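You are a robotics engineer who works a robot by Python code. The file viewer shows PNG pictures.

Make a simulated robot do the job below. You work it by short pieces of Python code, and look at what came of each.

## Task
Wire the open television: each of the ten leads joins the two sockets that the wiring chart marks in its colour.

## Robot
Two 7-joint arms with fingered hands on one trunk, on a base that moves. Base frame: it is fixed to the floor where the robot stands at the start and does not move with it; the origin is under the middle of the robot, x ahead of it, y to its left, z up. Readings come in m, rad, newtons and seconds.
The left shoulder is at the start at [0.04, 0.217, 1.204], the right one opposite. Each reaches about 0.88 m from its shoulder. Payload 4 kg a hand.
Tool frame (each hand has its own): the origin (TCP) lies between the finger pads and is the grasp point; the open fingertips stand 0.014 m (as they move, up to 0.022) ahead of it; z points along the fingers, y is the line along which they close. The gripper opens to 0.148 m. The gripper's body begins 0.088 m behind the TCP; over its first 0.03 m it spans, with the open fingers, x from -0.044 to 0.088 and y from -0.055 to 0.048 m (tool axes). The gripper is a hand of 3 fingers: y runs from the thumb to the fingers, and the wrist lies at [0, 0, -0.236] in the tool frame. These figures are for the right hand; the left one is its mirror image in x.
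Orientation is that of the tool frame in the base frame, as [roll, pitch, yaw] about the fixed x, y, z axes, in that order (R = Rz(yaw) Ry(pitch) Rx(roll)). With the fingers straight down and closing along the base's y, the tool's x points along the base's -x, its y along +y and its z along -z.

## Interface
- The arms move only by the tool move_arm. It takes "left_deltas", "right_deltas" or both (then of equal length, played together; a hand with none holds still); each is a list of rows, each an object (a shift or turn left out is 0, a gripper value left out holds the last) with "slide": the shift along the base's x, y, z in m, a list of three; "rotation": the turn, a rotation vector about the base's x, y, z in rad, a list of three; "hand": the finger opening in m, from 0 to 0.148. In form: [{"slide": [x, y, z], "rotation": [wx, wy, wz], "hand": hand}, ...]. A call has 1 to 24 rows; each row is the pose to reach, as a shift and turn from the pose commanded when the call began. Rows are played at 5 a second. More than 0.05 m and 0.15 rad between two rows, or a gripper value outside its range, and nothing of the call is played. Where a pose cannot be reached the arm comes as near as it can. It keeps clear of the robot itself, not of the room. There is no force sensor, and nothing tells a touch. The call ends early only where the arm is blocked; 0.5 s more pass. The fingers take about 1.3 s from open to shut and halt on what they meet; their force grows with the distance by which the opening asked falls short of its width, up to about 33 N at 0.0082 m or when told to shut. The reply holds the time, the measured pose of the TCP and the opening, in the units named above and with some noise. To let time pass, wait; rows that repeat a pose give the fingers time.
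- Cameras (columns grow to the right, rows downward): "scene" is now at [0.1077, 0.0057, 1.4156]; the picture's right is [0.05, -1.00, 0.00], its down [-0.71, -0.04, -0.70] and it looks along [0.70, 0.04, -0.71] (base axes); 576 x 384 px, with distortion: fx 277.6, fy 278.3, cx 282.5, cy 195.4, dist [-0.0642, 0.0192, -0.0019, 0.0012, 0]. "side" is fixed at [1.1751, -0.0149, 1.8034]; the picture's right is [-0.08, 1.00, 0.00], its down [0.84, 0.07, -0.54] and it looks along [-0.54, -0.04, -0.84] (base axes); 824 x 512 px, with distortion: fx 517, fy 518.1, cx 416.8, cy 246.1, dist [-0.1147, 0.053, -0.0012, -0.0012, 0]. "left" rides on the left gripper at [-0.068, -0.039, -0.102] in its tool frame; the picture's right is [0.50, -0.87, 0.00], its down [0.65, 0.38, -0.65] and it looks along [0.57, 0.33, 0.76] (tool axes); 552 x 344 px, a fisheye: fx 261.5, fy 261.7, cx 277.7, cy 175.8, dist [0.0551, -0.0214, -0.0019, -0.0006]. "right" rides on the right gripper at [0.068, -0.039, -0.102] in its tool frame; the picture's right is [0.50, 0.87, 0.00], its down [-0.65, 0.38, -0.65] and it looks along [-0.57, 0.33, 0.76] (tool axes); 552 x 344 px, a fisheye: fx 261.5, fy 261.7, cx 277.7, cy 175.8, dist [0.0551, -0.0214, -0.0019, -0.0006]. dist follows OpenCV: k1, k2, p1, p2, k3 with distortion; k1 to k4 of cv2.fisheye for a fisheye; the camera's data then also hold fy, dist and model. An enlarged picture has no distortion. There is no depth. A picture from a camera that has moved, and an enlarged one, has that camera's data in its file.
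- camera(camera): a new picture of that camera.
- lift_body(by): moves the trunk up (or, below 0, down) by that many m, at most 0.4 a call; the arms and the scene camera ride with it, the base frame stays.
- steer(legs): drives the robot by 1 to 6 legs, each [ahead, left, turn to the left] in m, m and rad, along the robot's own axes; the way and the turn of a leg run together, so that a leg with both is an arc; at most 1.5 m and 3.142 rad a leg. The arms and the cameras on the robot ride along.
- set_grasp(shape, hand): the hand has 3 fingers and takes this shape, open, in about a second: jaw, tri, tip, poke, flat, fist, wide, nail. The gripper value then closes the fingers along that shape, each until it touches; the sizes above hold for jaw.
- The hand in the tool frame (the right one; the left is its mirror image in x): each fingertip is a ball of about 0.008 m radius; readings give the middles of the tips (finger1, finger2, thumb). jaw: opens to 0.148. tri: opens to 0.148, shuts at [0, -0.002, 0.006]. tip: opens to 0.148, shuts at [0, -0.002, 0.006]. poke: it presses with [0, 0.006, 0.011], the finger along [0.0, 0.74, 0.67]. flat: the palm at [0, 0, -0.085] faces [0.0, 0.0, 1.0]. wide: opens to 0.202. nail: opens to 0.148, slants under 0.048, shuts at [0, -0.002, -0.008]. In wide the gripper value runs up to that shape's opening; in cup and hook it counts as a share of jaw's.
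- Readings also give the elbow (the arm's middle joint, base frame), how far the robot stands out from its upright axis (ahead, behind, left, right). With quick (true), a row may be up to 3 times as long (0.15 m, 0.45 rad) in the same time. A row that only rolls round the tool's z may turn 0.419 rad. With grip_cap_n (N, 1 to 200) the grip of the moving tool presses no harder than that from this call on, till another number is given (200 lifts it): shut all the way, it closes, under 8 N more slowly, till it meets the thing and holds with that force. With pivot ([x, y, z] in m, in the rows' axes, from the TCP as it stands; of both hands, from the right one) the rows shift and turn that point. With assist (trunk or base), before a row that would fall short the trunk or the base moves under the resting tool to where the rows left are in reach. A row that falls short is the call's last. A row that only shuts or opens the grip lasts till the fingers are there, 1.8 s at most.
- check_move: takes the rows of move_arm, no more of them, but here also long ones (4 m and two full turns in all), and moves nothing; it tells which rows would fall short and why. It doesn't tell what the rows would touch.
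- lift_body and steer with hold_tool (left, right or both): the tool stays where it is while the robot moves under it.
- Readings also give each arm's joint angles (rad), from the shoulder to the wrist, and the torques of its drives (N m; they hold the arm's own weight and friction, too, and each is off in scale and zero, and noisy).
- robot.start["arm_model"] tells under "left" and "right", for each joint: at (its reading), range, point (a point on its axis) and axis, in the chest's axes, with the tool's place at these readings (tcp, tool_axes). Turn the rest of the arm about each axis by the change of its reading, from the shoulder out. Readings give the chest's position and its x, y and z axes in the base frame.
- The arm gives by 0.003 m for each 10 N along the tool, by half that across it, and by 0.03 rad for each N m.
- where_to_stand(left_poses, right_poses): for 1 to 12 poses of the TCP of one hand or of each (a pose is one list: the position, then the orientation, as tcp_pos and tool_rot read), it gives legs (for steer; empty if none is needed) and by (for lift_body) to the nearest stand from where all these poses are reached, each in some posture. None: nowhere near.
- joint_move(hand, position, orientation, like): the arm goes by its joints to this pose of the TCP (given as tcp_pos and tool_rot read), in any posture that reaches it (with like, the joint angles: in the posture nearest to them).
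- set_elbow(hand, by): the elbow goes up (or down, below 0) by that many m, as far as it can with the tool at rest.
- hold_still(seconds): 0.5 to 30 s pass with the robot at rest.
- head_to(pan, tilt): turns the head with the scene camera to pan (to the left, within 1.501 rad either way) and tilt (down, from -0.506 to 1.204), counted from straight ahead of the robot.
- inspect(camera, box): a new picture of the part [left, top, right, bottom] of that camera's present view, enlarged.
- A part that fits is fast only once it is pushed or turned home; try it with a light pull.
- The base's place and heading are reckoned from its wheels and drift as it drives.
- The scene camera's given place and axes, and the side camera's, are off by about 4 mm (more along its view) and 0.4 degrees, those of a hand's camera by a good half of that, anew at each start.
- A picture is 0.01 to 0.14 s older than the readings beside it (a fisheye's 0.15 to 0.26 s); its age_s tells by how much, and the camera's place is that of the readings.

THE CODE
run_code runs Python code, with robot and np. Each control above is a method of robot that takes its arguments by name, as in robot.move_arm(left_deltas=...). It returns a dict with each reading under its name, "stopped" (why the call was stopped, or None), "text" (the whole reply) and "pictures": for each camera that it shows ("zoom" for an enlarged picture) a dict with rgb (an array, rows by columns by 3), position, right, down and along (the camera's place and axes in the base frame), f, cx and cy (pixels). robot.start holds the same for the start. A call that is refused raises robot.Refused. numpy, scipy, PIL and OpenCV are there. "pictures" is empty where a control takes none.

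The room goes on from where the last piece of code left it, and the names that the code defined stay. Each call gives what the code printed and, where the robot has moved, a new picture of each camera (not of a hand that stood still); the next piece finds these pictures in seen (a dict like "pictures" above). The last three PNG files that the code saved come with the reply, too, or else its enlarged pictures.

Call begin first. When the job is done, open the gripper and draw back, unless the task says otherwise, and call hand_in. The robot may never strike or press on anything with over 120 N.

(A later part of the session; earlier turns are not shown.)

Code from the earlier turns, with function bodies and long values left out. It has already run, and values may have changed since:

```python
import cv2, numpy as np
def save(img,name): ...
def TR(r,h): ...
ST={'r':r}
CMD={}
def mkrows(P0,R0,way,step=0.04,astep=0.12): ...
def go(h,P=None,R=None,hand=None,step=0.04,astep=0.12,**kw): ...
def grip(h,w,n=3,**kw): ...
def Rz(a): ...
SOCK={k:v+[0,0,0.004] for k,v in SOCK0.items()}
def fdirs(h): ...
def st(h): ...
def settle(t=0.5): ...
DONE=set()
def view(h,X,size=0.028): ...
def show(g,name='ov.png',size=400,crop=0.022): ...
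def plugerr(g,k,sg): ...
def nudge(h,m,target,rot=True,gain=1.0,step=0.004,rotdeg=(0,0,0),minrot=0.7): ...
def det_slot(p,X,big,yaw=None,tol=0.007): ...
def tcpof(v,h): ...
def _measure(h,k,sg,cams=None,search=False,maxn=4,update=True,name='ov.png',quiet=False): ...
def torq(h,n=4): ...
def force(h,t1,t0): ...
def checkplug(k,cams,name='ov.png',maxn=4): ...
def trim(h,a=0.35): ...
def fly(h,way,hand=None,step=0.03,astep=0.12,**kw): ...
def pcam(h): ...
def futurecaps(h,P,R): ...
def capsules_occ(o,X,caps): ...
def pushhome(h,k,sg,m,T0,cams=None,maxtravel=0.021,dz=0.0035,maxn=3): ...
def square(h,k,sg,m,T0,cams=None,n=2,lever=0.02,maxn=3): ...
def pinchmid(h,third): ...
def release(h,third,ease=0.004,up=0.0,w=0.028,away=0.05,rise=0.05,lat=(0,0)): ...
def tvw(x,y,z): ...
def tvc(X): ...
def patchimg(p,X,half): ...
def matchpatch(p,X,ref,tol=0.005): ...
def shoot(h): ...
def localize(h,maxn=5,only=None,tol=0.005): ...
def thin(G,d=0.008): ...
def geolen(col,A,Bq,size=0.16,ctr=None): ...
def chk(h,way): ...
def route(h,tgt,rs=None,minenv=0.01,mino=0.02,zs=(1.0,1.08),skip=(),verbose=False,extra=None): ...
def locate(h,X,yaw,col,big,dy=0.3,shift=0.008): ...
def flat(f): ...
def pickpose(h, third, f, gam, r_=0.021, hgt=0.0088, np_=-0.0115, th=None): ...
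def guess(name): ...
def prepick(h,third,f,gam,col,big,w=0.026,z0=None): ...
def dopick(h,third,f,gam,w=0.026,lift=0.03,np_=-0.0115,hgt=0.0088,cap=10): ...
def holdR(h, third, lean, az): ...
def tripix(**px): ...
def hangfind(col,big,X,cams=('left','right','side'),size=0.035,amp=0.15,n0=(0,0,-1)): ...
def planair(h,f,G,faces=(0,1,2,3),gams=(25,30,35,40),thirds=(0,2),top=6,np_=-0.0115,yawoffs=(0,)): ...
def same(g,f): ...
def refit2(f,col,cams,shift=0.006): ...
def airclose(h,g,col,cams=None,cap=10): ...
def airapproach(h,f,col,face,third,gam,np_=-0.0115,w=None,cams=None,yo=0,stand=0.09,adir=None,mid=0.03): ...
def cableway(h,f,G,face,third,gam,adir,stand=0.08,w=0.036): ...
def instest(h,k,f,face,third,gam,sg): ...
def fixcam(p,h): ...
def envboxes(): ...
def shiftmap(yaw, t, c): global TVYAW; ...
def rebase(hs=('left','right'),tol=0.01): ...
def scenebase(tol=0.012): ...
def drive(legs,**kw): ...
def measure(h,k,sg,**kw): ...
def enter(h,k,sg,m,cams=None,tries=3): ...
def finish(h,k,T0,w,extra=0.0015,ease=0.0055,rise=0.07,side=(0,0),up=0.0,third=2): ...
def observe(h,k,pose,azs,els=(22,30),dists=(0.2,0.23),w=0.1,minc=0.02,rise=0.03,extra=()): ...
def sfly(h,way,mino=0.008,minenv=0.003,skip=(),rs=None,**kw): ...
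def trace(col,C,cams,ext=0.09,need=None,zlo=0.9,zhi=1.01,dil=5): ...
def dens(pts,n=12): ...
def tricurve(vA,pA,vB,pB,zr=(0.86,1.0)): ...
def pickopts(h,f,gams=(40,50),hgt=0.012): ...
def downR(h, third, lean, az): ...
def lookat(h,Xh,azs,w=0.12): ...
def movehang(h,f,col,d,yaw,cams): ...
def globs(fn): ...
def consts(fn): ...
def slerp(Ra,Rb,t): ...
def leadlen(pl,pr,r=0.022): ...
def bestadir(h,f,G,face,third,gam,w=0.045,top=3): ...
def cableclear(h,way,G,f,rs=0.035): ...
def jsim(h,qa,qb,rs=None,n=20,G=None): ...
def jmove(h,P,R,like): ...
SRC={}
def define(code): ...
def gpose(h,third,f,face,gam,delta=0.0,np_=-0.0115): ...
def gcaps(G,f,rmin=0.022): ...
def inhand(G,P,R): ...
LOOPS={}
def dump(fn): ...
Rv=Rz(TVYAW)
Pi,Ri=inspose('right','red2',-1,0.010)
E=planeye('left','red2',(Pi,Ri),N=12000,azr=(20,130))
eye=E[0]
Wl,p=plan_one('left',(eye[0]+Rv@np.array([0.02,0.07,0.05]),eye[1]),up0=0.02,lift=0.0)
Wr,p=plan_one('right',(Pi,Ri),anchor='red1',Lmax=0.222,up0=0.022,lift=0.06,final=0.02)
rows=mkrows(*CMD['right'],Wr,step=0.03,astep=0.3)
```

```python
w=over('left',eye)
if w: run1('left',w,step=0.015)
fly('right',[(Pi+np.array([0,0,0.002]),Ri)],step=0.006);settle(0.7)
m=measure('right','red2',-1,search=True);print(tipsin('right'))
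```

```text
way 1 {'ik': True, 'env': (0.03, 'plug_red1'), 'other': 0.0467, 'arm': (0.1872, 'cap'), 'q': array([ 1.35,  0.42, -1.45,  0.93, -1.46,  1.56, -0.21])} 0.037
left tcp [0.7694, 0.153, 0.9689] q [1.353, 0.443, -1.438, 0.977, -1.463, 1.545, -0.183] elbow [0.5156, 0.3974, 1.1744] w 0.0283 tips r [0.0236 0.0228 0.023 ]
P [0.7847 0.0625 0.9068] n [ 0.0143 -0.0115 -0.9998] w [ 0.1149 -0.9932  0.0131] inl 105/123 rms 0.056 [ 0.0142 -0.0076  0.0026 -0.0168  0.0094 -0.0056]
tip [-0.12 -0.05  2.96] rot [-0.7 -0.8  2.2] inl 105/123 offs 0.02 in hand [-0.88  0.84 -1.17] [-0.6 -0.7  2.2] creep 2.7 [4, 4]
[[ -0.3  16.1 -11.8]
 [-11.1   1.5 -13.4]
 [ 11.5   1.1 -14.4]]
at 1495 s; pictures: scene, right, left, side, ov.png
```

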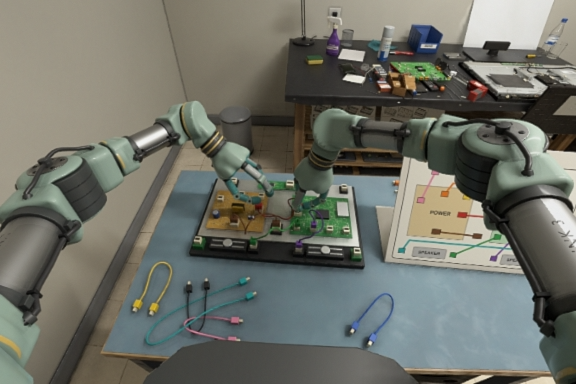

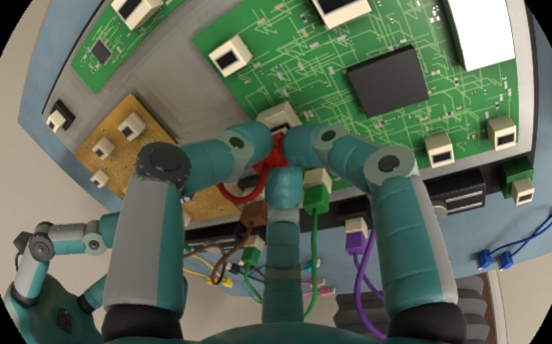

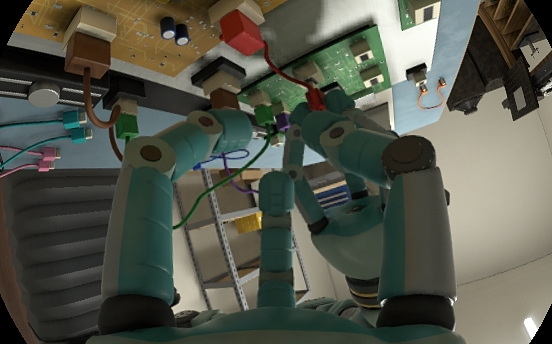

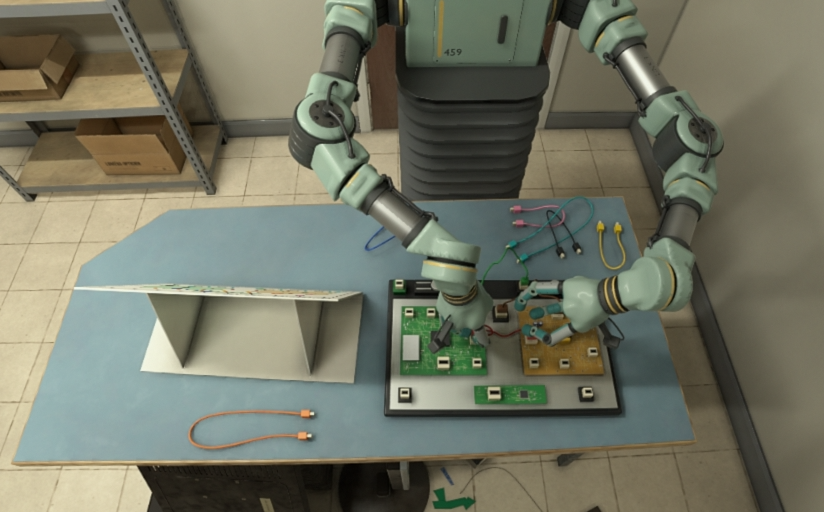

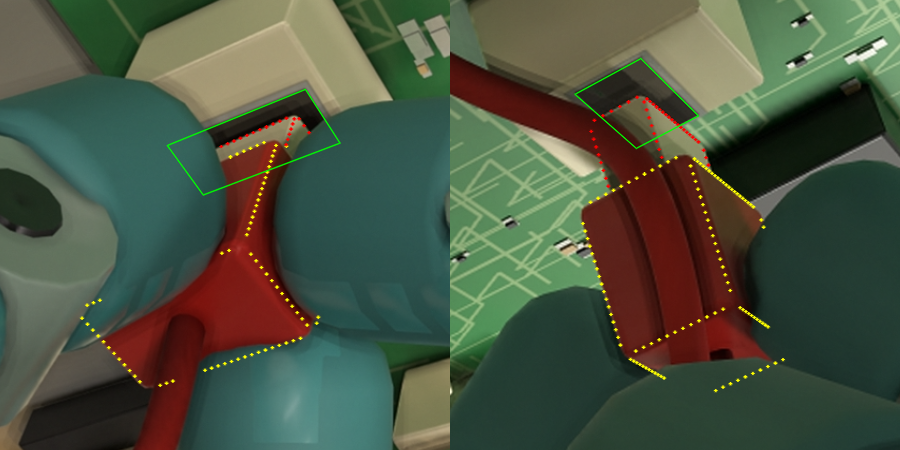

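```python
h='right'
m,T0,ok=enter(h,'red2',-1,m,tries=2);print(ok)
if ok:
    print(grip(h,0.0,n=2,grip_cap_n=18)[0])
    m,F=push2(h,'red2',-1,m,T0,maxtravel=0.019,dz=0.003,Fmax=20)
    print(tipsin(h))
```

```text
tip [ 0.13 -0.09  3.12] rot [ 0.6  0.1 -0. ] inl 98/114 offs 0.02 in hand [-0.01  0.16 -0.04] [ 0.6  0.1 -0.3] creep 2.5 [4, 4]
tip [-0.01 -0.04 -1.66] rot [0.  1.3 1.5] inl 89/103 offs 0.02 in hand [-0.11 -0.21  0.75] [-0.6  1.3  1.5] creep 0.9 [4, 4]
  F [ 0.1 -0.4  3.6]
entered
True
0.0167
tip [ 0.7   1.95 -3.03] rot [ 4.2 -1.9 -0.2] inl 63/72 offs 0.02 in hand [0.13 1.14 0.99] [ 3.4 -1.9 -0.2] creep 0.7 [3, 3]
  travel 3.0 lat [0. 0.] F [-1.6 -1.4  6.1]
tip [ 0.97  3.01 -4.37] rot [ 6.4 -2.4 -0.9] inl 59/76 offs 0.1 in hand [0.11 0.41 0.11] [ 2.3 -0.4 -0.7] creep 1.4 [3, 3]
  travel 6.0 lat [0.1 0.7] F [-2.2 -3.6  8.7]
tip [ 0.01  2.31 -6.91] rot [ 5.8 -0.2 -2.2] inl 60/77 offs 0.12 in hand [-0.6  -0.39  0.2 ] [-0.5  2.3 -1.2] creep 1.9 [3, 3]
  travel 9.0 lat [0.3 1.7] F [-0.9 -4.2  8.5]
tip [ 0.13  2.29 -8.81] rot [ 4.6 -0.7 -2.1] inl 45/52 offs 0.03 in hand [-0.02 -0.36  0.06] [-1.4 -0.5 -0. ] creep 0.9 [3, 3]
  travel 12.0 lat [0.3 2.7] F [-3.1 -5.6 10. ]
[[ -0.1  14.2 -12. ]
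 [-10.    3.6 -14.5]
 [ 12.6   0.7 -13.7]]
at 1513 s; pictures: scene, right, side, ov.png
```

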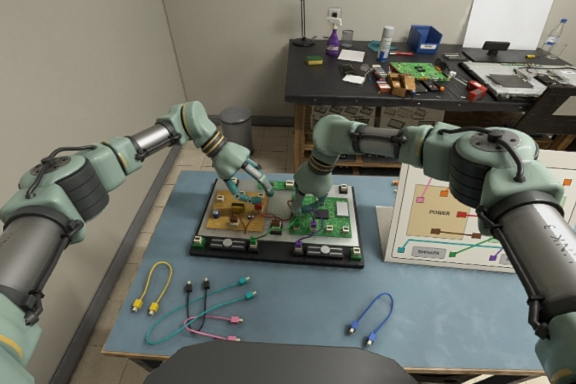

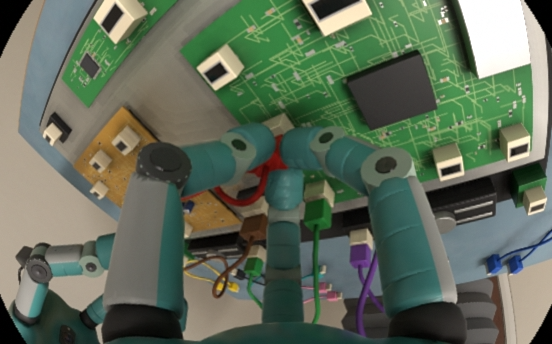

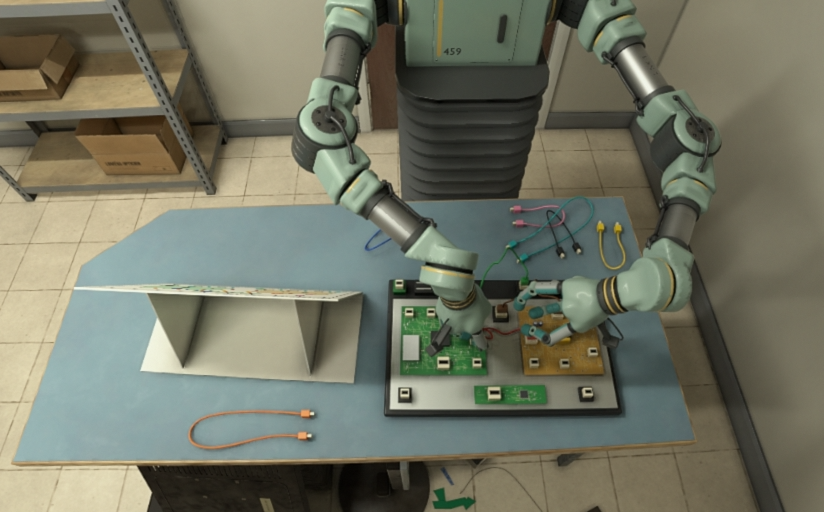

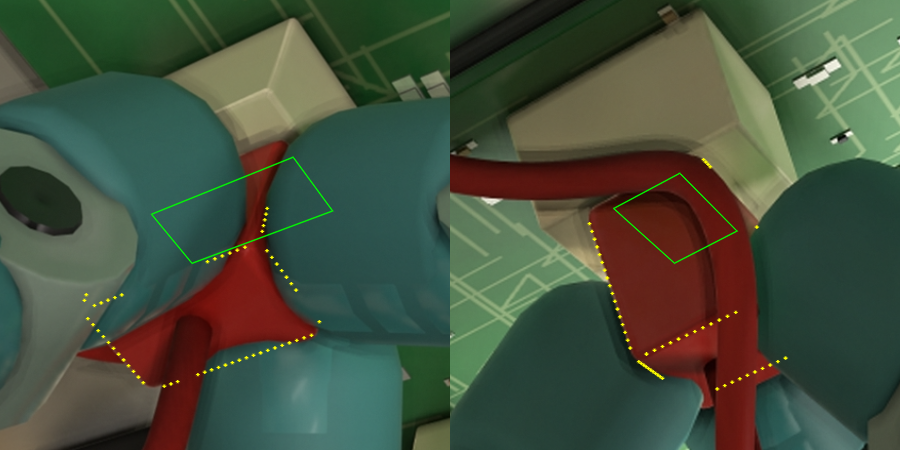

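```python
go(h,CMD[h][0]+Rv@np.array([0,-0.001,-0.002]),step=0.001);settle(0.5);print(force(h,torq(h,2),T0),TR(ST['r'],h)[0])
go(h,CMD[h][0]+Rv@np.array([0,0,-0.002]),step=0.001);settle(0.5);print(force(h,torq(h,2),T0),TR(ST['r'],h)[0])
go(h,CMD[h][0]+Rv@np.array([0,0,-0.0015]),step=0.001);settle(0.5);print(force(h,torq(h,2),T0),TR(ST['r'],h)[0])
print((Rv.T@(CMD[h][0]-TR(ST['r'],h)[0])*1000).round(1))
```

```text
[-3.9 -4.9 14.6] [0.7862 0.0546 0.9105]
[-1.7 -5.1 14.7] [0.7873 0.0538 0.9098]
[-2.7 -5.1 17.1] [0.7866 0.0529 0.9082]
[-1.   3.4 -7.9]
at 1520 s; pictures: scene, side
```

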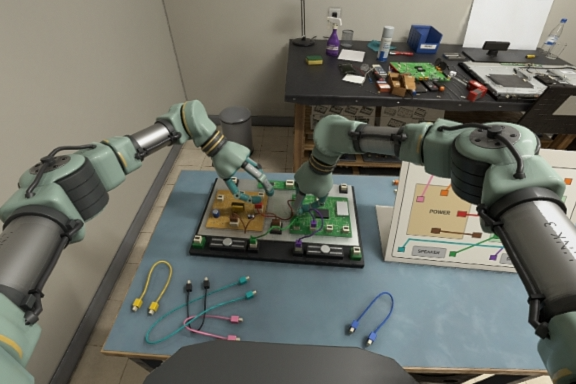

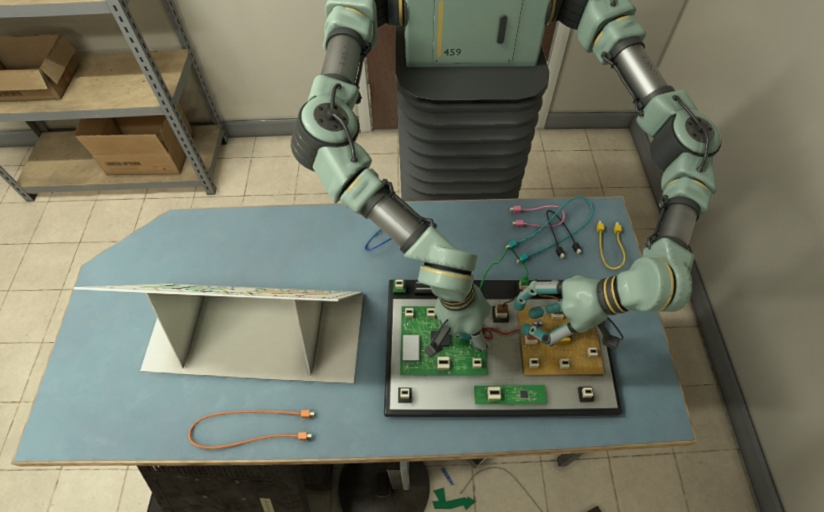

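```python
define('''
def meanP(h,n=3):
    return np.mean([TR(settle(0.5) and ST['r'],h)[0] for i in range(n)],axis=0)
def release(h,k,w=0.026,rise=0.02,frac=0.85):
    P=meanP(h,2);d=P-CMD[h][0];print('ease',(Rz(TVYAW).T@d*1000).round(1))
    go(h,CMD[h][0]+d*frac,step=0.002);grip(h,w,n=4,grip_cap_n=10)
    go(h,CMD[h][0]+np.array([0,0,rise]),step=0.004);settle(0.6)
    DONE.add(k);INH.pop(h,None);GAP.pop(h,None)
''')
release(h,'red2',0.028)
g=plugseat('red2',('right','left'))
```

```text
ease [ 0.9 -3.4  7.9]
red2 offset mm [-0.31  1.51 -0.09] tilt 0.9 inl 138/168
at 1526 s; pictures: scene, right, side, ov.png
```

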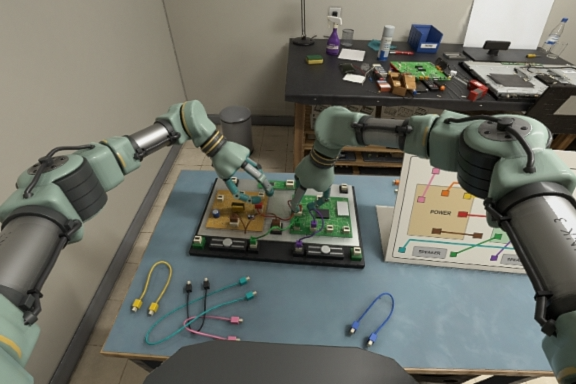

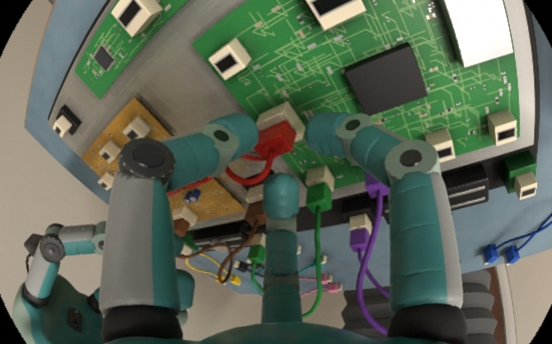

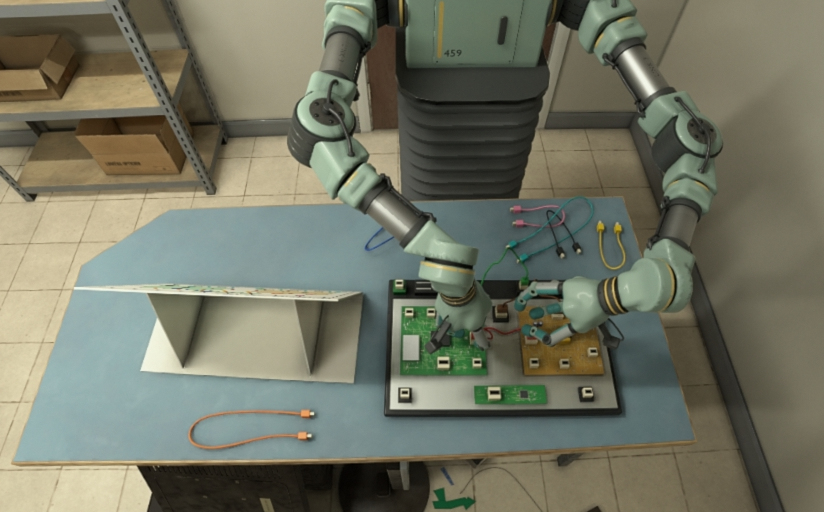

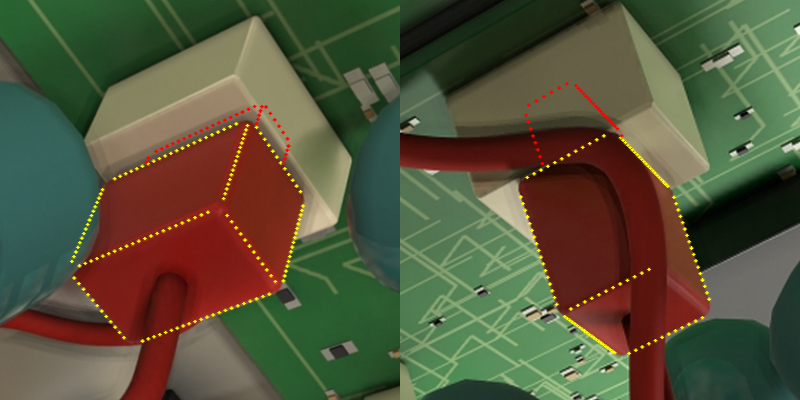

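```python
go('right',CMD['right'][0]+np.array([0,0,0.015]),hand=0.04,step=0.006)
go('right',CMD['right'][0]+np.array([0,0,0.07]),step=0.012);settle(0.5);trim('right')
go('left',CMD['left'][0]+Rv@np.array([0,0.06,0.07]),step=0.015);settle(0.5)
go('right',CMD['right'][0]+Rv@np.array([-0.06,-0.12,0.06]),step=0.02);settle(0.5)
X=(SOCK['red1']+SOCK['red2'])/2+np.array([0,0,0.02])
vs=view('side',X,0.11);vc=view('scene',X,0.11);vl=view('left',X,0.11)
save(vs['rgb'],'a.png');save(vc['rgb'],'b.png');save(vl['rgb'],'c.png')
```

```text
at 1535 s; pictures: scene, right, left, side, a.png, b.png, c.png
```

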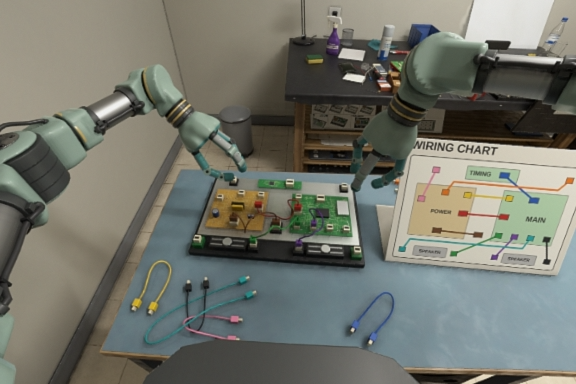

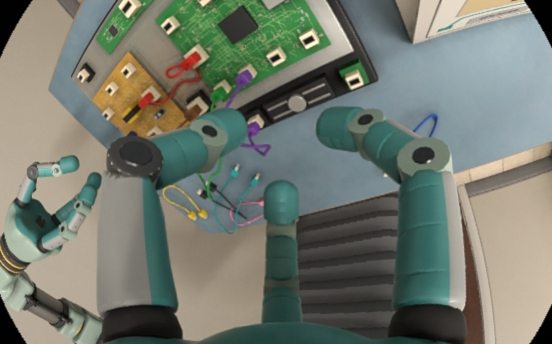

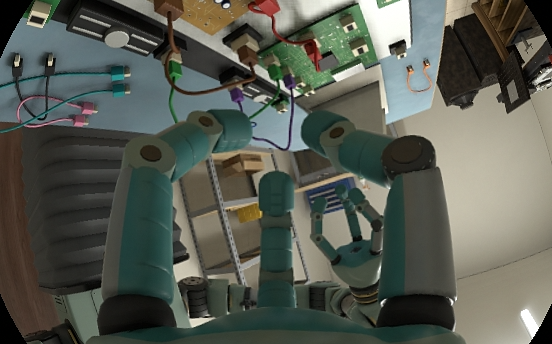

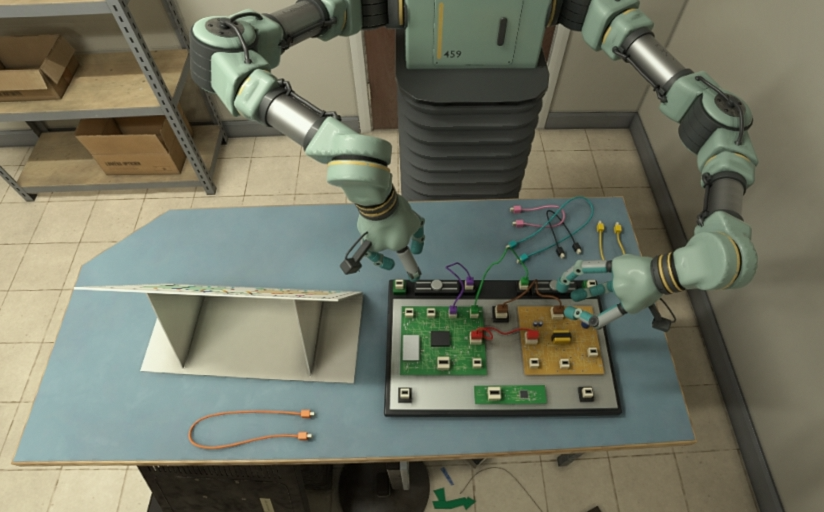

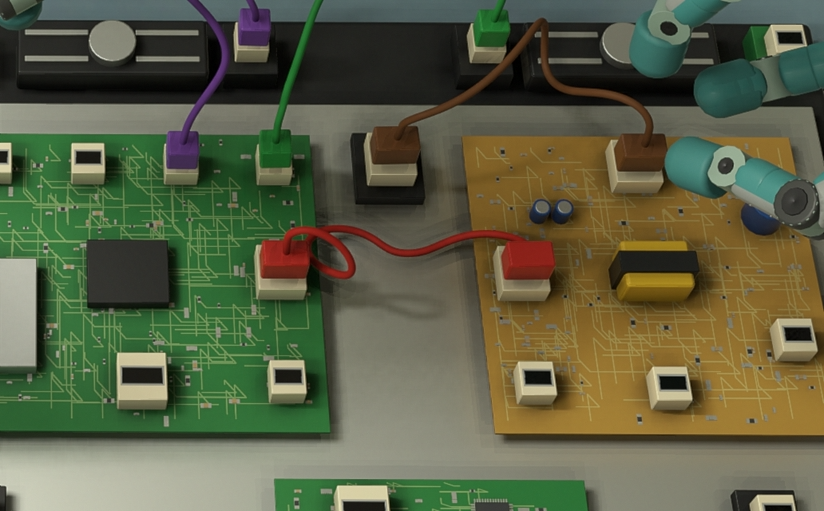

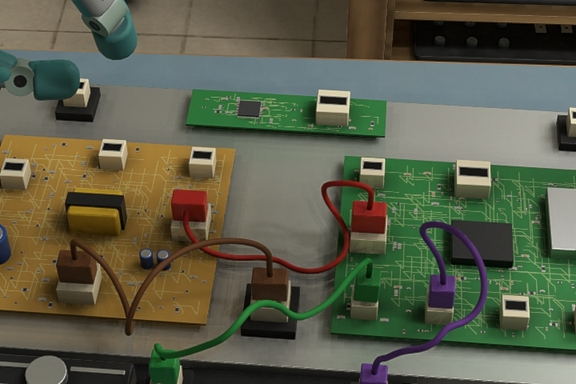

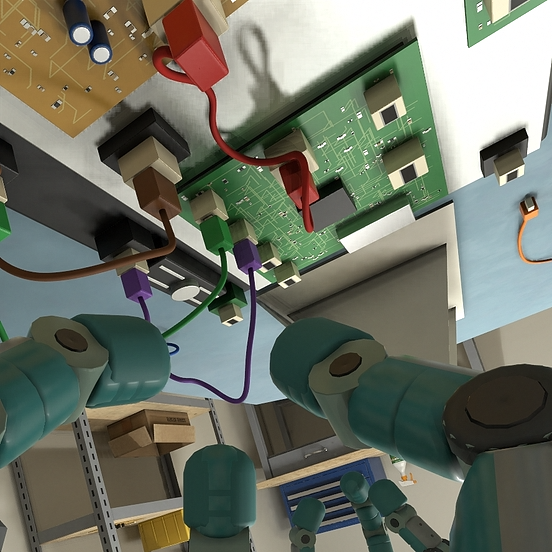

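```python
try:
    c=tricurve2(vs,[(287,252),(292,232),(315,229),(345,250),(351,270),(330,272),(312,255),(312,235),(345,229),(385,247),(410,251),(450,240),(490,235),(520,240)],vc,[(370,208),(368,190),(350,184),(328,186),(326,198),(340,215),(348,240),(335,263),(300,270),(260,259),(220,256),(195,240),(186,220)],n=12)
    print([tuple(tvc(p).round()) for p in c])
except Exception as e: print(e)
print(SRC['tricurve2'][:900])
for k in ('yellow1','yellow2'): sockopts(k,DONE)
```

```text
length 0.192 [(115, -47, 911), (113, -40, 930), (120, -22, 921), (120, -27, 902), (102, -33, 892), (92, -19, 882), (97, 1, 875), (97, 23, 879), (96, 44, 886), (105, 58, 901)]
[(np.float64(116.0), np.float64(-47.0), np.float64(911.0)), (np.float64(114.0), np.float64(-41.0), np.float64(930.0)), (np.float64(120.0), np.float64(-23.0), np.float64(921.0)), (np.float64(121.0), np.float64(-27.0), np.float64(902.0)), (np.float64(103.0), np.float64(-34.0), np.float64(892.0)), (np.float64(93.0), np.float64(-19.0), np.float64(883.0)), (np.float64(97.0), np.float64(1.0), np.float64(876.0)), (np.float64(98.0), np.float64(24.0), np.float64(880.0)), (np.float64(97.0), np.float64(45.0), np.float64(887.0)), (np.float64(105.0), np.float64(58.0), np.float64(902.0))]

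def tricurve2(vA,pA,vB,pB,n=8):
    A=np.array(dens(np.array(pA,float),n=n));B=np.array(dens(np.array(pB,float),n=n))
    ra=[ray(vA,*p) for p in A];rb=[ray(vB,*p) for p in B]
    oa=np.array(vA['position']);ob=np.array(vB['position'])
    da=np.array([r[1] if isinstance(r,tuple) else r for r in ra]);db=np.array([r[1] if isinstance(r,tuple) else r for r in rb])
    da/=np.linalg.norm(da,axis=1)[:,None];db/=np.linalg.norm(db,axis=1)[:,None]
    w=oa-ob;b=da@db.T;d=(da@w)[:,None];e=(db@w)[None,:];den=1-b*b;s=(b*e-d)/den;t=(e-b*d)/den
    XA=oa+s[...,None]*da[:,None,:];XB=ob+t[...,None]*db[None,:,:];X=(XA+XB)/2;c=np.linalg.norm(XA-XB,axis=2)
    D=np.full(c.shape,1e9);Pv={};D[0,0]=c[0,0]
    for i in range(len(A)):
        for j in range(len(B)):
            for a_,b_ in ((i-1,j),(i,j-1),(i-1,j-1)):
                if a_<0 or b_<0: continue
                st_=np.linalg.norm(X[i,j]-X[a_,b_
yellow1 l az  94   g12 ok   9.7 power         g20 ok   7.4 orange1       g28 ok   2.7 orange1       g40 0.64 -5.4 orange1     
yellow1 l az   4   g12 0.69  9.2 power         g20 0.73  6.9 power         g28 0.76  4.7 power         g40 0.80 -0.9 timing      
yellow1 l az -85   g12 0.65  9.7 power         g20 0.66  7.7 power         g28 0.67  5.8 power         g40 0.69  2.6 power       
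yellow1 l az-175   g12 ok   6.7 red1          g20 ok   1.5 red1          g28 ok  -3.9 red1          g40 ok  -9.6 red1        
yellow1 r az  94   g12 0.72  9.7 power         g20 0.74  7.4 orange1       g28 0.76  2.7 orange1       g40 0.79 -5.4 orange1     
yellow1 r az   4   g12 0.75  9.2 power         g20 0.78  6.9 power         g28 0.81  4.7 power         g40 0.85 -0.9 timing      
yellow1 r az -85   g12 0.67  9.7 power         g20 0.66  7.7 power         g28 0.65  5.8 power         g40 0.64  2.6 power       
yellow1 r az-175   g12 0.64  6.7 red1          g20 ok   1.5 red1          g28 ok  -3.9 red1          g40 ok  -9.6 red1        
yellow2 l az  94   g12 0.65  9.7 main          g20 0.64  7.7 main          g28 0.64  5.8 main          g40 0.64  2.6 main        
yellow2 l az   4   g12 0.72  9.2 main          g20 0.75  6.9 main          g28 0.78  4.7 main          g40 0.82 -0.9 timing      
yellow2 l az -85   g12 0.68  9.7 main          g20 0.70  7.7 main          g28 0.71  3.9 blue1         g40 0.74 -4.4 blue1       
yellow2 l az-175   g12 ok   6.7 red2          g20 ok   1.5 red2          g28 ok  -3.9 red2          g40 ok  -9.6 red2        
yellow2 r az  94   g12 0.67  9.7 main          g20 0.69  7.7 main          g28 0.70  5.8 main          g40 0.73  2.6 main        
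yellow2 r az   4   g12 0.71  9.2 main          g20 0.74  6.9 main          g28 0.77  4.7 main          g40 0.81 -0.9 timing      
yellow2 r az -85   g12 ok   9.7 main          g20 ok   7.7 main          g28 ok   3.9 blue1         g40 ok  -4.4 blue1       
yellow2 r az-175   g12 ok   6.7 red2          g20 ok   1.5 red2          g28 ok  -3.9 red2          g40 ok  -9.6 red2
at 1535 s; pictures: none, as the robot has not moved
```

```python
LOOPS['red']=np.array(c) if isinstance(LOOPS['green'],np.ndarray) else c
print(type(LOOPS['green']))
dump(pickopts);dump(prepick);dump(dopick);dump(pickpose)
for n in ('yellowA','yellowB'):
    print(n);o=pickopts('left',guess(n),gams=(42,50,60,68))
```

```text
<class 'numpy.ndarray'>
pickopts : np array ST 'r' [] h '_joint angles' + [] () =>q0; (0, 2) =>third; gams =>gm; pickpose h, third f np radians gm () hgt ('hgt',) () =>P, R; =>res; (0, 2.1, -2.1, 4.2, -4.2) =>dq; q0 copy () =>qq, qq; 6 [] dq += abs qq 6 [] () 3 bool(<) ? ik h, P R, qq () =>q, ok; ok ? res append np min np abs MOD h [] 'rng' [] q None None None [] - () () q () res ? max res <code object <lambda> at 0x7fbf1f99f830, file "code106", line 14> ('key',) () 1 [] None =>q; print h, third gm envclear handcaps h, P R 0.021 () ('table',) ('skip',) () q ? None np round q 2 () envclear armcaps h, q () () () RET

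prepick : pickpose h, third flat f () gam, w 2 / 0.008 + ('r_',) () =>P, R; P, R None None 2 [] 0.028 * - (0, 0, 0.008) + =>pre; route h, pre (0, 0, 0.04) + R 0.022 ('rs',) () =>way; way ? RET grip h, w 2 10 ('n', 'grip_cap_n') () fly h, way () ? RET fly h, pre R 0.012 ('step',) () settle () trim h 0.5 () st h () locate h, f 'P' [] f 'R' [] None None 2 [] f 'D' [] 2 [] * 2 / - np arctan2 f 'R' [] (1, 2) [] f 'R' [] (0, 2) [] () col, big 0.1 0.005 ('dy', 'shift') () =>g; show g () print 'vs first fix' g 'P' [] f 'P' [] - 1000 * () g RET

dopick : pickpose h, third flat f () gam, w 2 / 0.008 + np_, hgt ('r_', 'np_', 'hgt') () =>P, R; go h, P (0, 0, 0.013) + np r_ R None 2 2 [] 0 [] 0.004 * - R 0.008 ('step',) () go h, P R 0.004 ('step',) () settle () print 'at grasp' TR ST 'r' [] h () 0 [] P - 1000 * () f 'D' [] 0 [] 0.0045 + =>w1; CMD h [] =>P0, R0_; 0.5 w, w1 - * 2 / np cos gam () * =>dz; upd robot move_arm () h '_deltas' + ((0, 0.5), (0.3, 1), (0.7, 1), (1, 1), (1, 1)) a b =>a; =>b; 0 0 dz neg a * w, w1 w - b * + ('slide', 'hand') =>b; =>a; 'grip_cap_n' cap () () =>r; P0 0 0 dz neg + R0_ CMD h go h CMD h [] 0 [] (0, 0, -0.001) + 0.0 ('hand',) () grip h 0.0 3 ('n',) () settle () TR ST 'r' [] h () =>Pm; =>Rm; print 'tips in plug' np array ST 'r' [] h '_fingertips' + [] () t =>t; np round f 'R' [] T Pm Rm t @ + f 'P' [] - @ 1000 * 1 () tolist () =>t; () Rm T f 'P' [] Pm - @ Rm T f 'R' [] @ INH h go h CMD h [] 0 [] 0 0 lift + 0.006 ('step',) () settle () st h () RET =>b; =>a; =>t;

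pickpose : f 'D' [] =>D; graspR h, third f 'R' [] gam () =>R, f; 'P' [] f 'R' [] np array 0 hgt, D 1 [] 2 / - np_ 0.5 r_ 0.015 - * np sin gam () * - () @ + =>pin; pin, R fdirs h () third [] 0.5 * r_ * np array (0, 0, 0.006) () - @ + R RET

yellowA
left 0 42 (0.0421, 'teal2') (array([ 1.42,  0.66, -2.02,  1.49, -1.92,  2.14,  0.86]), (0.0823, 'teal2'))
left 0 50 (0.0599, 'teal2') (array([ 1.44,  0.75, -1.98,  1.64, -1.94,  2.  ,  1.02]), (0.1049, 'teal2'))
left 0 60 (0.0813, 'teal2') (array([ 1.45,  0.85, -1.93,  1.82, -2.  ,  1.86,  1.18]), (0.1322, 'teal2'))
left 0 68 (0.0981, 'teal2') (array([ 1.45,  0.93, -1.91,  1.96, -2.06,  1.75,  1.31]), (0.154, 'teal2'))
left 2 42 (0.0421, 'teal2') (array([ 1.43,  0.66, -2.03,  1.49, -1.91,  2.13,  2.96]), (0.0822, 'teal2'))
left 2 50 (0.0599, 'teal2') (array([ 1.23,  0.78, -1.64,  1.64, -2.26,  2.31,  2.97]), (0.1048, 'teal2'))
left 2 60 (0.0813, 'teal2') (array([ 1.01,  0.86, -1.29,  1.82, -2.55,  2.44,  2.95]), (0.1323, 'teal2'))
left 2 68 (0.0981, 'teal2') (array([ 1.45,  0.92, -1.92,  1.96, -2.06,  1.75, -2.88]), (0.154, 'teal2'))
yellowB
left 0 42 (0.0643, 'frame') (array([ 1.44,  0.73, -2.05,  1.45, -1.94,  2.14,  0.78]), (0.0958, 'teal2'))
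left 0 50 (0.0795, 'frame') (array([ 1.45,  0.82, -2.  ,  1.6 , -1.96,  2.02,  0.93]), (0.1174, 'teal2'))
left 0 60 (0.0946, 'frame') (array([ 1.46,  0.93, -1.95,  1.78, -2.01,  1.87,  1.09]), (0.144, 'teal2'))
left 0 68 (0.1007, 'frame') (array([ 1.46,  1.01, -1.92,  1.92, -2.07,  1.76,  1.21]), (0.1654, 'teal2'))
left 2 42 (0.0643, 'frame') (array([ 1.46,  0.72, -2.1 ,  1.45, -1.89,  2.1 ,  2.89]), (0.0957, 'teal2'))
left 2 50 (0.0795, 'frame') (array([ 1.36,  0.85, -1.84,  1.6 , -2.09,  2.15,  2.97]), (0.1173, 'teal2'))
left 2 60 (0.0946, 'frame') (array([ 1.1 ,  0.95, -1.42,  1.78, -2.4 ,  2.29,  2.97]), (0.1439, 'teal2'))
left 2 68 (0.1007, 'frame') (array([ 1.53,  1.  , -2.02,  1.92, -2.01,  1.69, -2.95]), (0.1653, 'teal2'))
at 1535 s; pictures: none, as the robot has not moved
```

```python
h='left';fy=guess('yellowB')
P,R=pickpose(h,0,flat(fy),np.radians(45));pre=P-R[:,2]*0.028+np.array([0,0,0.048])
W,p=plan_one(h,(pre,R),up0=0.03,lift=0.04,final=0.0,rs=0.022)
if p<0.1:
    grip(h,0.026,n=2,grip_cap_n=10)
    if run1(h,W,step=0.025,astep=0.1):
        g=prepick(h,0,fy,np.radians(45),'yellow',False)
```

```text
left roll -74 penalty 0.00 {'other': 0.228, 'loops': 0.098, 'env': 0.068, 'mg': 0.48, 'q': array([ 1.6,  0.8, -2.1,  1.5, -1.9,  2.2,  0.8]), 'arms': 0.303, 'armenv': 0.183} 0
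left tcp [0.5045, 0.3836, 0.9389] q [1.609, 0.773, -2.065, 1.559, -1.92, 2.224, 0.792] elbow [0.4527, 0.4972, 1.2342] w 0.0255 tips r [0.0214 0.0198 0.0203]
route 1 {'ik': True, 'env': (0.0677, 'table'), 'other': 0.3526, 'arm': (0.1643, 'teal2'), 'q': array([ 1.6 ,  0.76, -2.07,  1.53, -1.92,  2.22,  0.77])}
left tcp [0.5038, 0.3817, 0.899] q [1.513, 0.749, -2.051, 1.503, -1.925, 2.147, 0.805] elbow [0.4552, 0.4911, 1.2063] w 0.0255 tips r [0.0214 0.0198 0.0203]
P [0.4737 0.3831 0.857 ] n [-1.      0.0059  0.0031] w [ 0.0031 -0.002   1.    ] inl 66/67 rms 0.031
vs first fix [-1.2503 -1.977   0.1582]
at 1560 s; pictures: scene, left, side, ov.png
```

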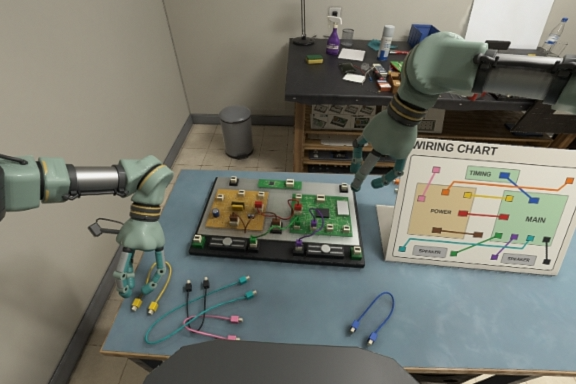

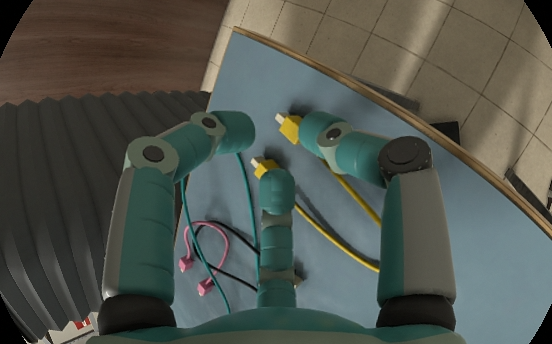

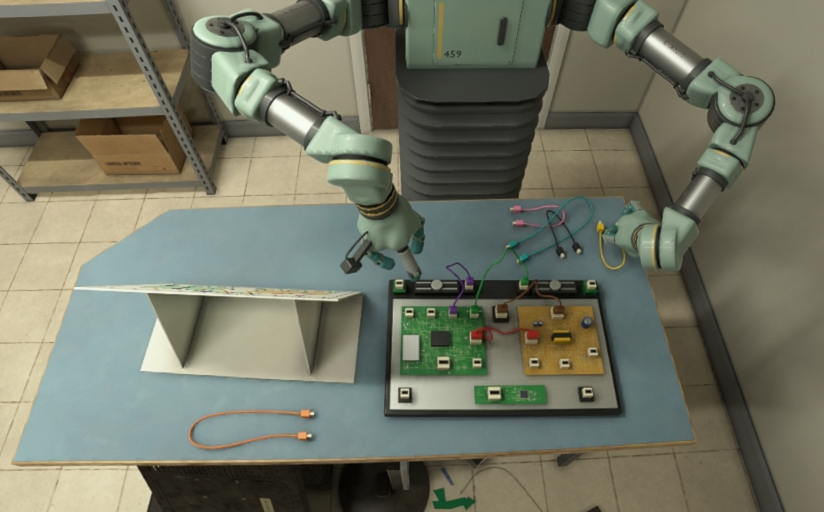

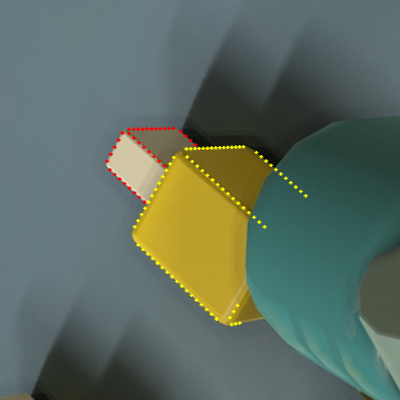

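```python
dopick(h,0,g,np.radians(45));GAP[h]=0;THIRD[h]=0
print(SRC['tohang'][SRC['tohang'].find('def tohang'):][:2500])
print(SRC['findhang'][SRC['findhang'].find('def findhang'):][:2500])
```

```text
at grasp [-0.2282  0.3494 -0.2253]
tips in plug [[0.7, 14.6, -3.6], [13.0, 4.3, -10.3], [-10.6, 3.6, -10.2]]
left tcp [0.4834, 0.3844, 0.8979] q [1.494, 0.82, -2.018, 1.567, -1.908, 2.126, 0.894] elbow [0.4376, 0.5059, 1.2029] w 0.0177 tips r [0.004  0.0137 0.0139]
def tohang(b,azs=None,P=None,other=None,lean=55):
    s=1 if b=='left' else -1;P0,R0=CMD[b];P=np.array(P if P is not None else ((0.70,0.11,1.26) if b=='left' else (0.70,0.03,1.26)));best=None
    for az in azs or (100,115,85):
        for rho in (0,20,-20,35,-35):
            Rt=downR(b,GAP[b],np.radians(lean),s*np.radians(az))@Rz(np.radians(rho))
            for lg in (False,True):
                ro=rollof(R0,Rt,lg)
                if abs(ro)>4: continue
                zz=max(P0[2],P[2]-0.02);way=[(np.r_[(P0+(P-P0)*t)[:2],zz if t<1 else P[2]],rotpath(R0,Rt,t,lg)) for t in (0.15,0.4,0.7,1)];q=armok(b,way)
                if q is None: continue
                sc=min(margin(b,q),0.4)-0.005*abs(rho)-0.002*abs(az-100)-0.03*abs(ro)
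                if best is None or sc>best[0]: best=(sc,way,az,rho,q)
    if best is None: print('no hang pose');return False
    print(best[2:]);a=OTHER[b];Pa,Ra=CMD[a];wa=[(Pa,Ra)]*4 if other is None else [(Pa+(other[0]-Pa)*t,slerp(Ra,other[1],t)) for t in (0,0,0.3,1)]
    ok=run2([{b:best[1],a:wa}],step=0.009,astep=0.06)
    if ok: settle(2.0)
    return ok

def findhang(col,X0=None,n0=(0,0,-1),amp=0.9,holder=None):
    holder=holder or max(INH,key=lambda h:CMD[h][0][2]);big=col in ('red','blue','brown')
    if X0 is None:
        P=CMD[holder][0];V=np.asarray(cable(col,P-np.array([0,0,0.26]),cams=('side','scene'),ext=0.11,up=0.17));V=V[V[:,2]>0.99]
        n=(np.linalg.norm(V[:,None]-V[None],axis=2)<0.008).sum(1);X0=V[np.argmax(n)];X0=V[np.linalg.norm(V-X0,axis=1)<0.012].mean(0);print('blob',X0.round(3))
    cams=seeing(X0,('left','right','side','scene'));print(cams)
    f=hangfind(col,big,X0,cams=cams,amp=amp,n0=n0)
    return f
at 1569 s; pictures: scene, left, side
```

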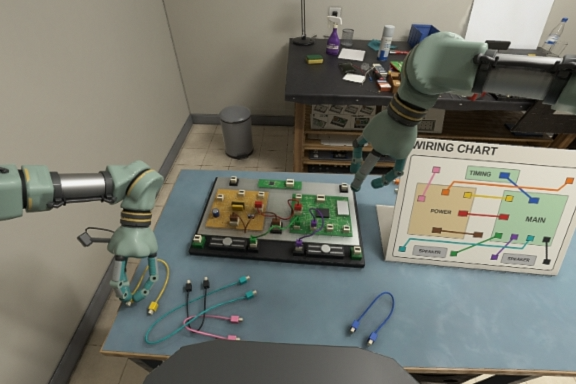

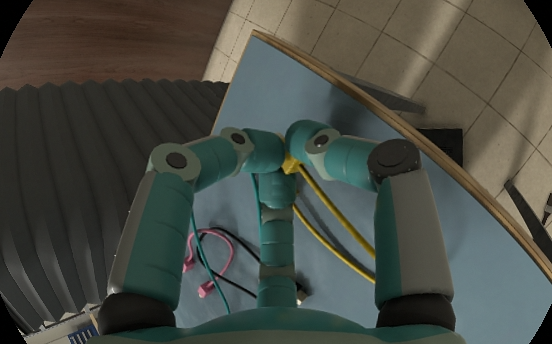

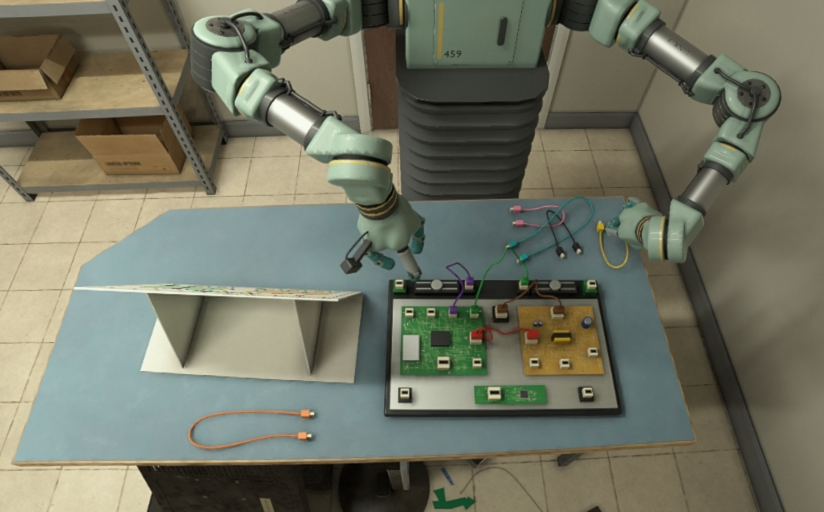

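```python
grip(h,0.0,n=1,grip_cap_n=8)
go(h,CMD[h][0]+np.array([0.02,-0.01,0.12]),step=0.01);go(h,CMD[h][0]+np.array([0.02,-0.02,0.2]),step=0.015);settle(0.5);st(h);st('right')
ok=tohang('left');print(ok)
```

```text
left tcp [0.524, 0.353, 1.2184] q [2.318, 0.578, -2.419, 1.454, -1.831, 2.812, 0.253] elbow [0.4239, 0.4432, 1.4384] w 0.014 tips r [0.0064 0.0135 0.0134]
right tcp [0.7351, -0.0708, 1.0724] q [1.923, 0.611, -1.918, 1.607, 2.386, -1.442, -2.265] elbow [0.5643, -0.3498, 1.337] w 0.0407 tips r [0.0274 0.0282 0.0284]
(85, 20, array([ 1.6971,  0.572 , -1.261 ,  1.3308, -1.2732,  1.6398,  2.4408]))
{'env': (0.0339, 'chart'), 'hands': 0.1573, 'dist': 0, 'arm': (0.1524, 'chart'), 'body': 0.282, 'ikleft': True, 'ikright': True, 'L': 0.0, 'th': 0, 'loops': 0.101}
left tcp [0.6983, 0.1103, 1.2587] q [1.819, 0.604, -1.478, 1.365, -1.066, 1.511, 2.414] elbow [0.4833, 0.4493, 1.3172] w 0.0153 tips r [0.0062 0.0131 0.0134]
right tcp [0.7353, -0.0716, 1.0724] q [1.922, 0.611, -1.918, 1.611, 2.382, -1.44, -2.264] elbow [0.564, -0.3532, 1.3377] w 0.0407 tips r [0.0274 0.0282 0.0284]
True
at 1590 s; pictures: scene, left, side
```

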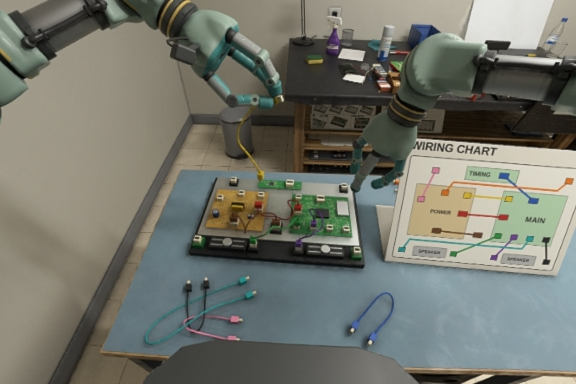

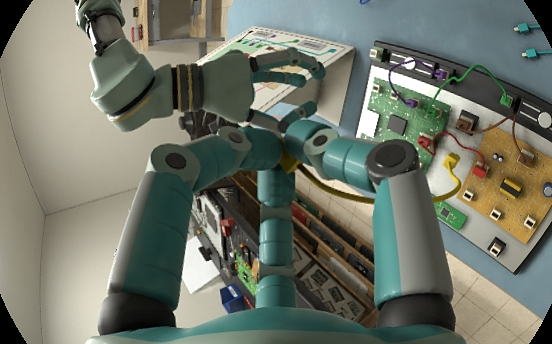

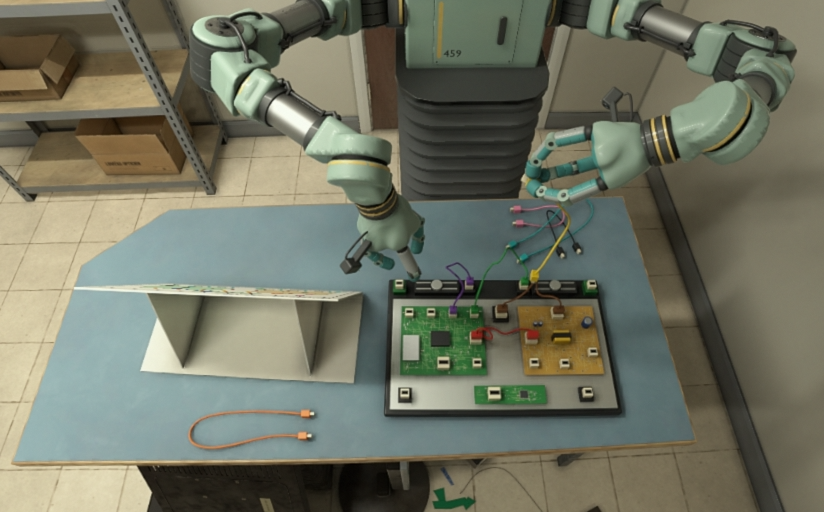

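```python
X0=tripix(side=(535,275),scene=(262,175));print(X0)
X0=X0[0] if isinstance(X0,tuple) else X0
ff=findhang('yellow',np.array(X0));print(ff['inl'],ff['n']);show(ff,size=300)
G=hangline('yellow',ff,('side','scene'))
D=plan2('right',ff,G,'yellow2',-86,gams=(16,22,28),dls=(0,),thirds=(0,2),yaws=(0,),partner='yellow1')
show(ff,size=300)
```

```text
tri [0.7338 0.1446 1.052 ] [1.9 1.9]
[0.7338 0.1446 1.052 ]
('left', 'side', 'scene')
P [0.7336 0.1463 1.0416] n [ 0.0012  0.0046 -1.    ] w [-0.9985  0.0552 -0.001 ] inl 198/246 rms 0.052 [-0.5446  0.2849 -0.1802 -0.02   -0.144  -0.0346  0.5644 -0.1409  0.2144]
198 246
lead 0.227 largest gap 0.042 [(0, 0, 16), (-3, 5, 37), (-4, 13, 57), (-11, 20, 76), (-18, 26, 96), (-21, 31, 117), (-20, 28, 138), (-20, 19, 157), (-19, 6, 175), (-22, -9, 189), (-27, -26, 202)]
{'cable': 6, 'other': 4, 'ik': 3}
at 1590 s; pictures: ov.png
```

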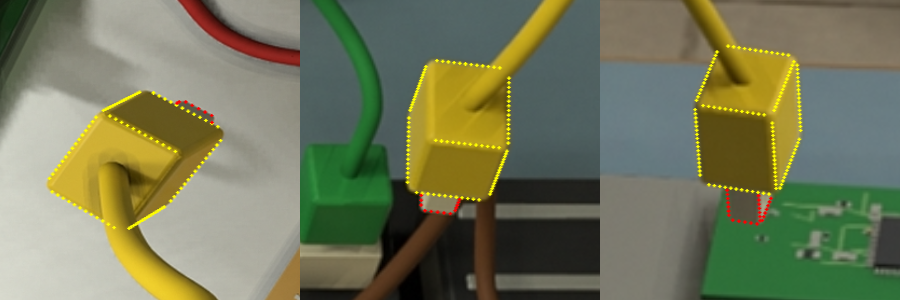

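```python
D=plan2('right',ff,G,'yellow2',-86,gams=(20,26,32),dls=(0,),thirds=(0,2),yaws=(-60,-40,-20,20,40,60,80),spots=((0.70,0.09,1.06),),partner='yellow1')
```

```text
{'holder': 5, 'cable': 12, 'other': 4, 'ik': 10}
at 1590 s; pictures: none, as the robot has not moved
```

```python
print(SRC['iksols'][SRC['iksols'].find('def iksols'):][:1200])
for third in (0,2):
    for az in (-180,-135,-90,-45,0):
        fq=dict(P=np.array([0.70,0.08,1.06]),R=Rz(np.radians(az-90))@np.diag([-1.,1,-1]),D=ff['D'])
        P,R=gpose('right',third,fq,0,np.radians(24),0);t=R@fdirs('right')[third]
        S=[q for q in iksols('right',P,R,False) if q[5]<0 and elbowz('right',q)[2]>1.12]
        print(third,int(np.degrees(np.arctan2(t[1],t[0]))),[(q.round(1).tolist(),round(margin('right',q),2)) for q in S[:2]])
```

```text
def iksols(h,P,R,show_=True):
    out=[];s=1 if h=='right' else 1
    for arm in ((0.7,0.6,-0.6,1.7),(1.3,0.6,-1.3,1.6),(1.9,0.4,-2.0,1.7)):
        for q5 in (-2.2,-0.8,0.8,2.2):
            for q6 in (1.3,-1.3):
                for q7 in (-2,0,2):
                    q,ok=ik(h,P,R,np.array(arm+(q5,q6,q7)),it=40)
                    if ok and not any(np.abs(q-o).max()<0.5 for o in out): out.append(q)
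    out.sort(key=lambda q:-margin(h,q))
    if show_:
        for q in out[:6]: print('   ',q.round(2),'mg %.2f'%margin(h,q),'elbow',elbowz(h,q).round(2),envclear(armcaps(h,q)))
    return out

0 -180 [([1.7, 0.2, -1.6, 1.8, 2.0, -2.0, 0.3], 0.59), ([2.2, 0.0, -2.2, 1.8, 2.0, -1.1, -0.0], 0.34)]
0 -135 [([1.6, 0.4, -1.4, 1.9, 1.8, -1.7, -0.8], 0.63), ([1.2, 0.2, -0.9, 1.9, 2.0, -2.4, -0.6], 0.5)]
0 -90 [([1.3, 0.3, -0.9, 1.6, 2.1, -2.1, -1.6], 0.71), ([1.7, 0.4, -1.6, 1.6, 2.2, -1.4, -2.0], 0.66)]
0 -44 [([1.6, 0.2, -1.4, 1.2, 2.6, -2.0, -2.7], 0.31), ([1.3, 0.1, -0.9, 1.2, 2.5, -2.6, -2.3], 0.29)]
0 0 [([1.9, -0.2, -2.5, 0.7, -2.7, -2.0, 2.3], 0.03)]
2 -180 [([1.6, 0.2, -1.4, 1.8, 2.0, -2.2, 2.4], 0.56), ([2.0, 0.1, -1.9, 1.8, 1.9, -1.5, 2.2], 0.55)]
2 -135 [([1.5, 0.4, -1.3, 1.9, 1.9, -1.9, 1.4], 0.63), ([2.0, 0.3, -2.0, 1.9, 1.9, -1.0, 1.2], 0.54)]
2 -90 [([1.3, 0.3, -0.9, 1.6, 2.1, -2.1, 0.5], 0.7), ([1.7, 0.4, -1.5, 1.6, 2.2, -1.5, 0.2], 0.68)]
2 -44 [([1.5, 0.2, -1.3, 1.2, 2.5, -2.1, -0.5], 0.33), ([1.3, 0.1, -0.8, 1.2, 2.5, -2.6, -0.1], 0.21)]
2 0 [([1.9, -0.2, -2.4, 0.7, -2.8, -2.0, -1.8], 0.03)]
at 1590 s; pictures: none, as the robot has not moved
```

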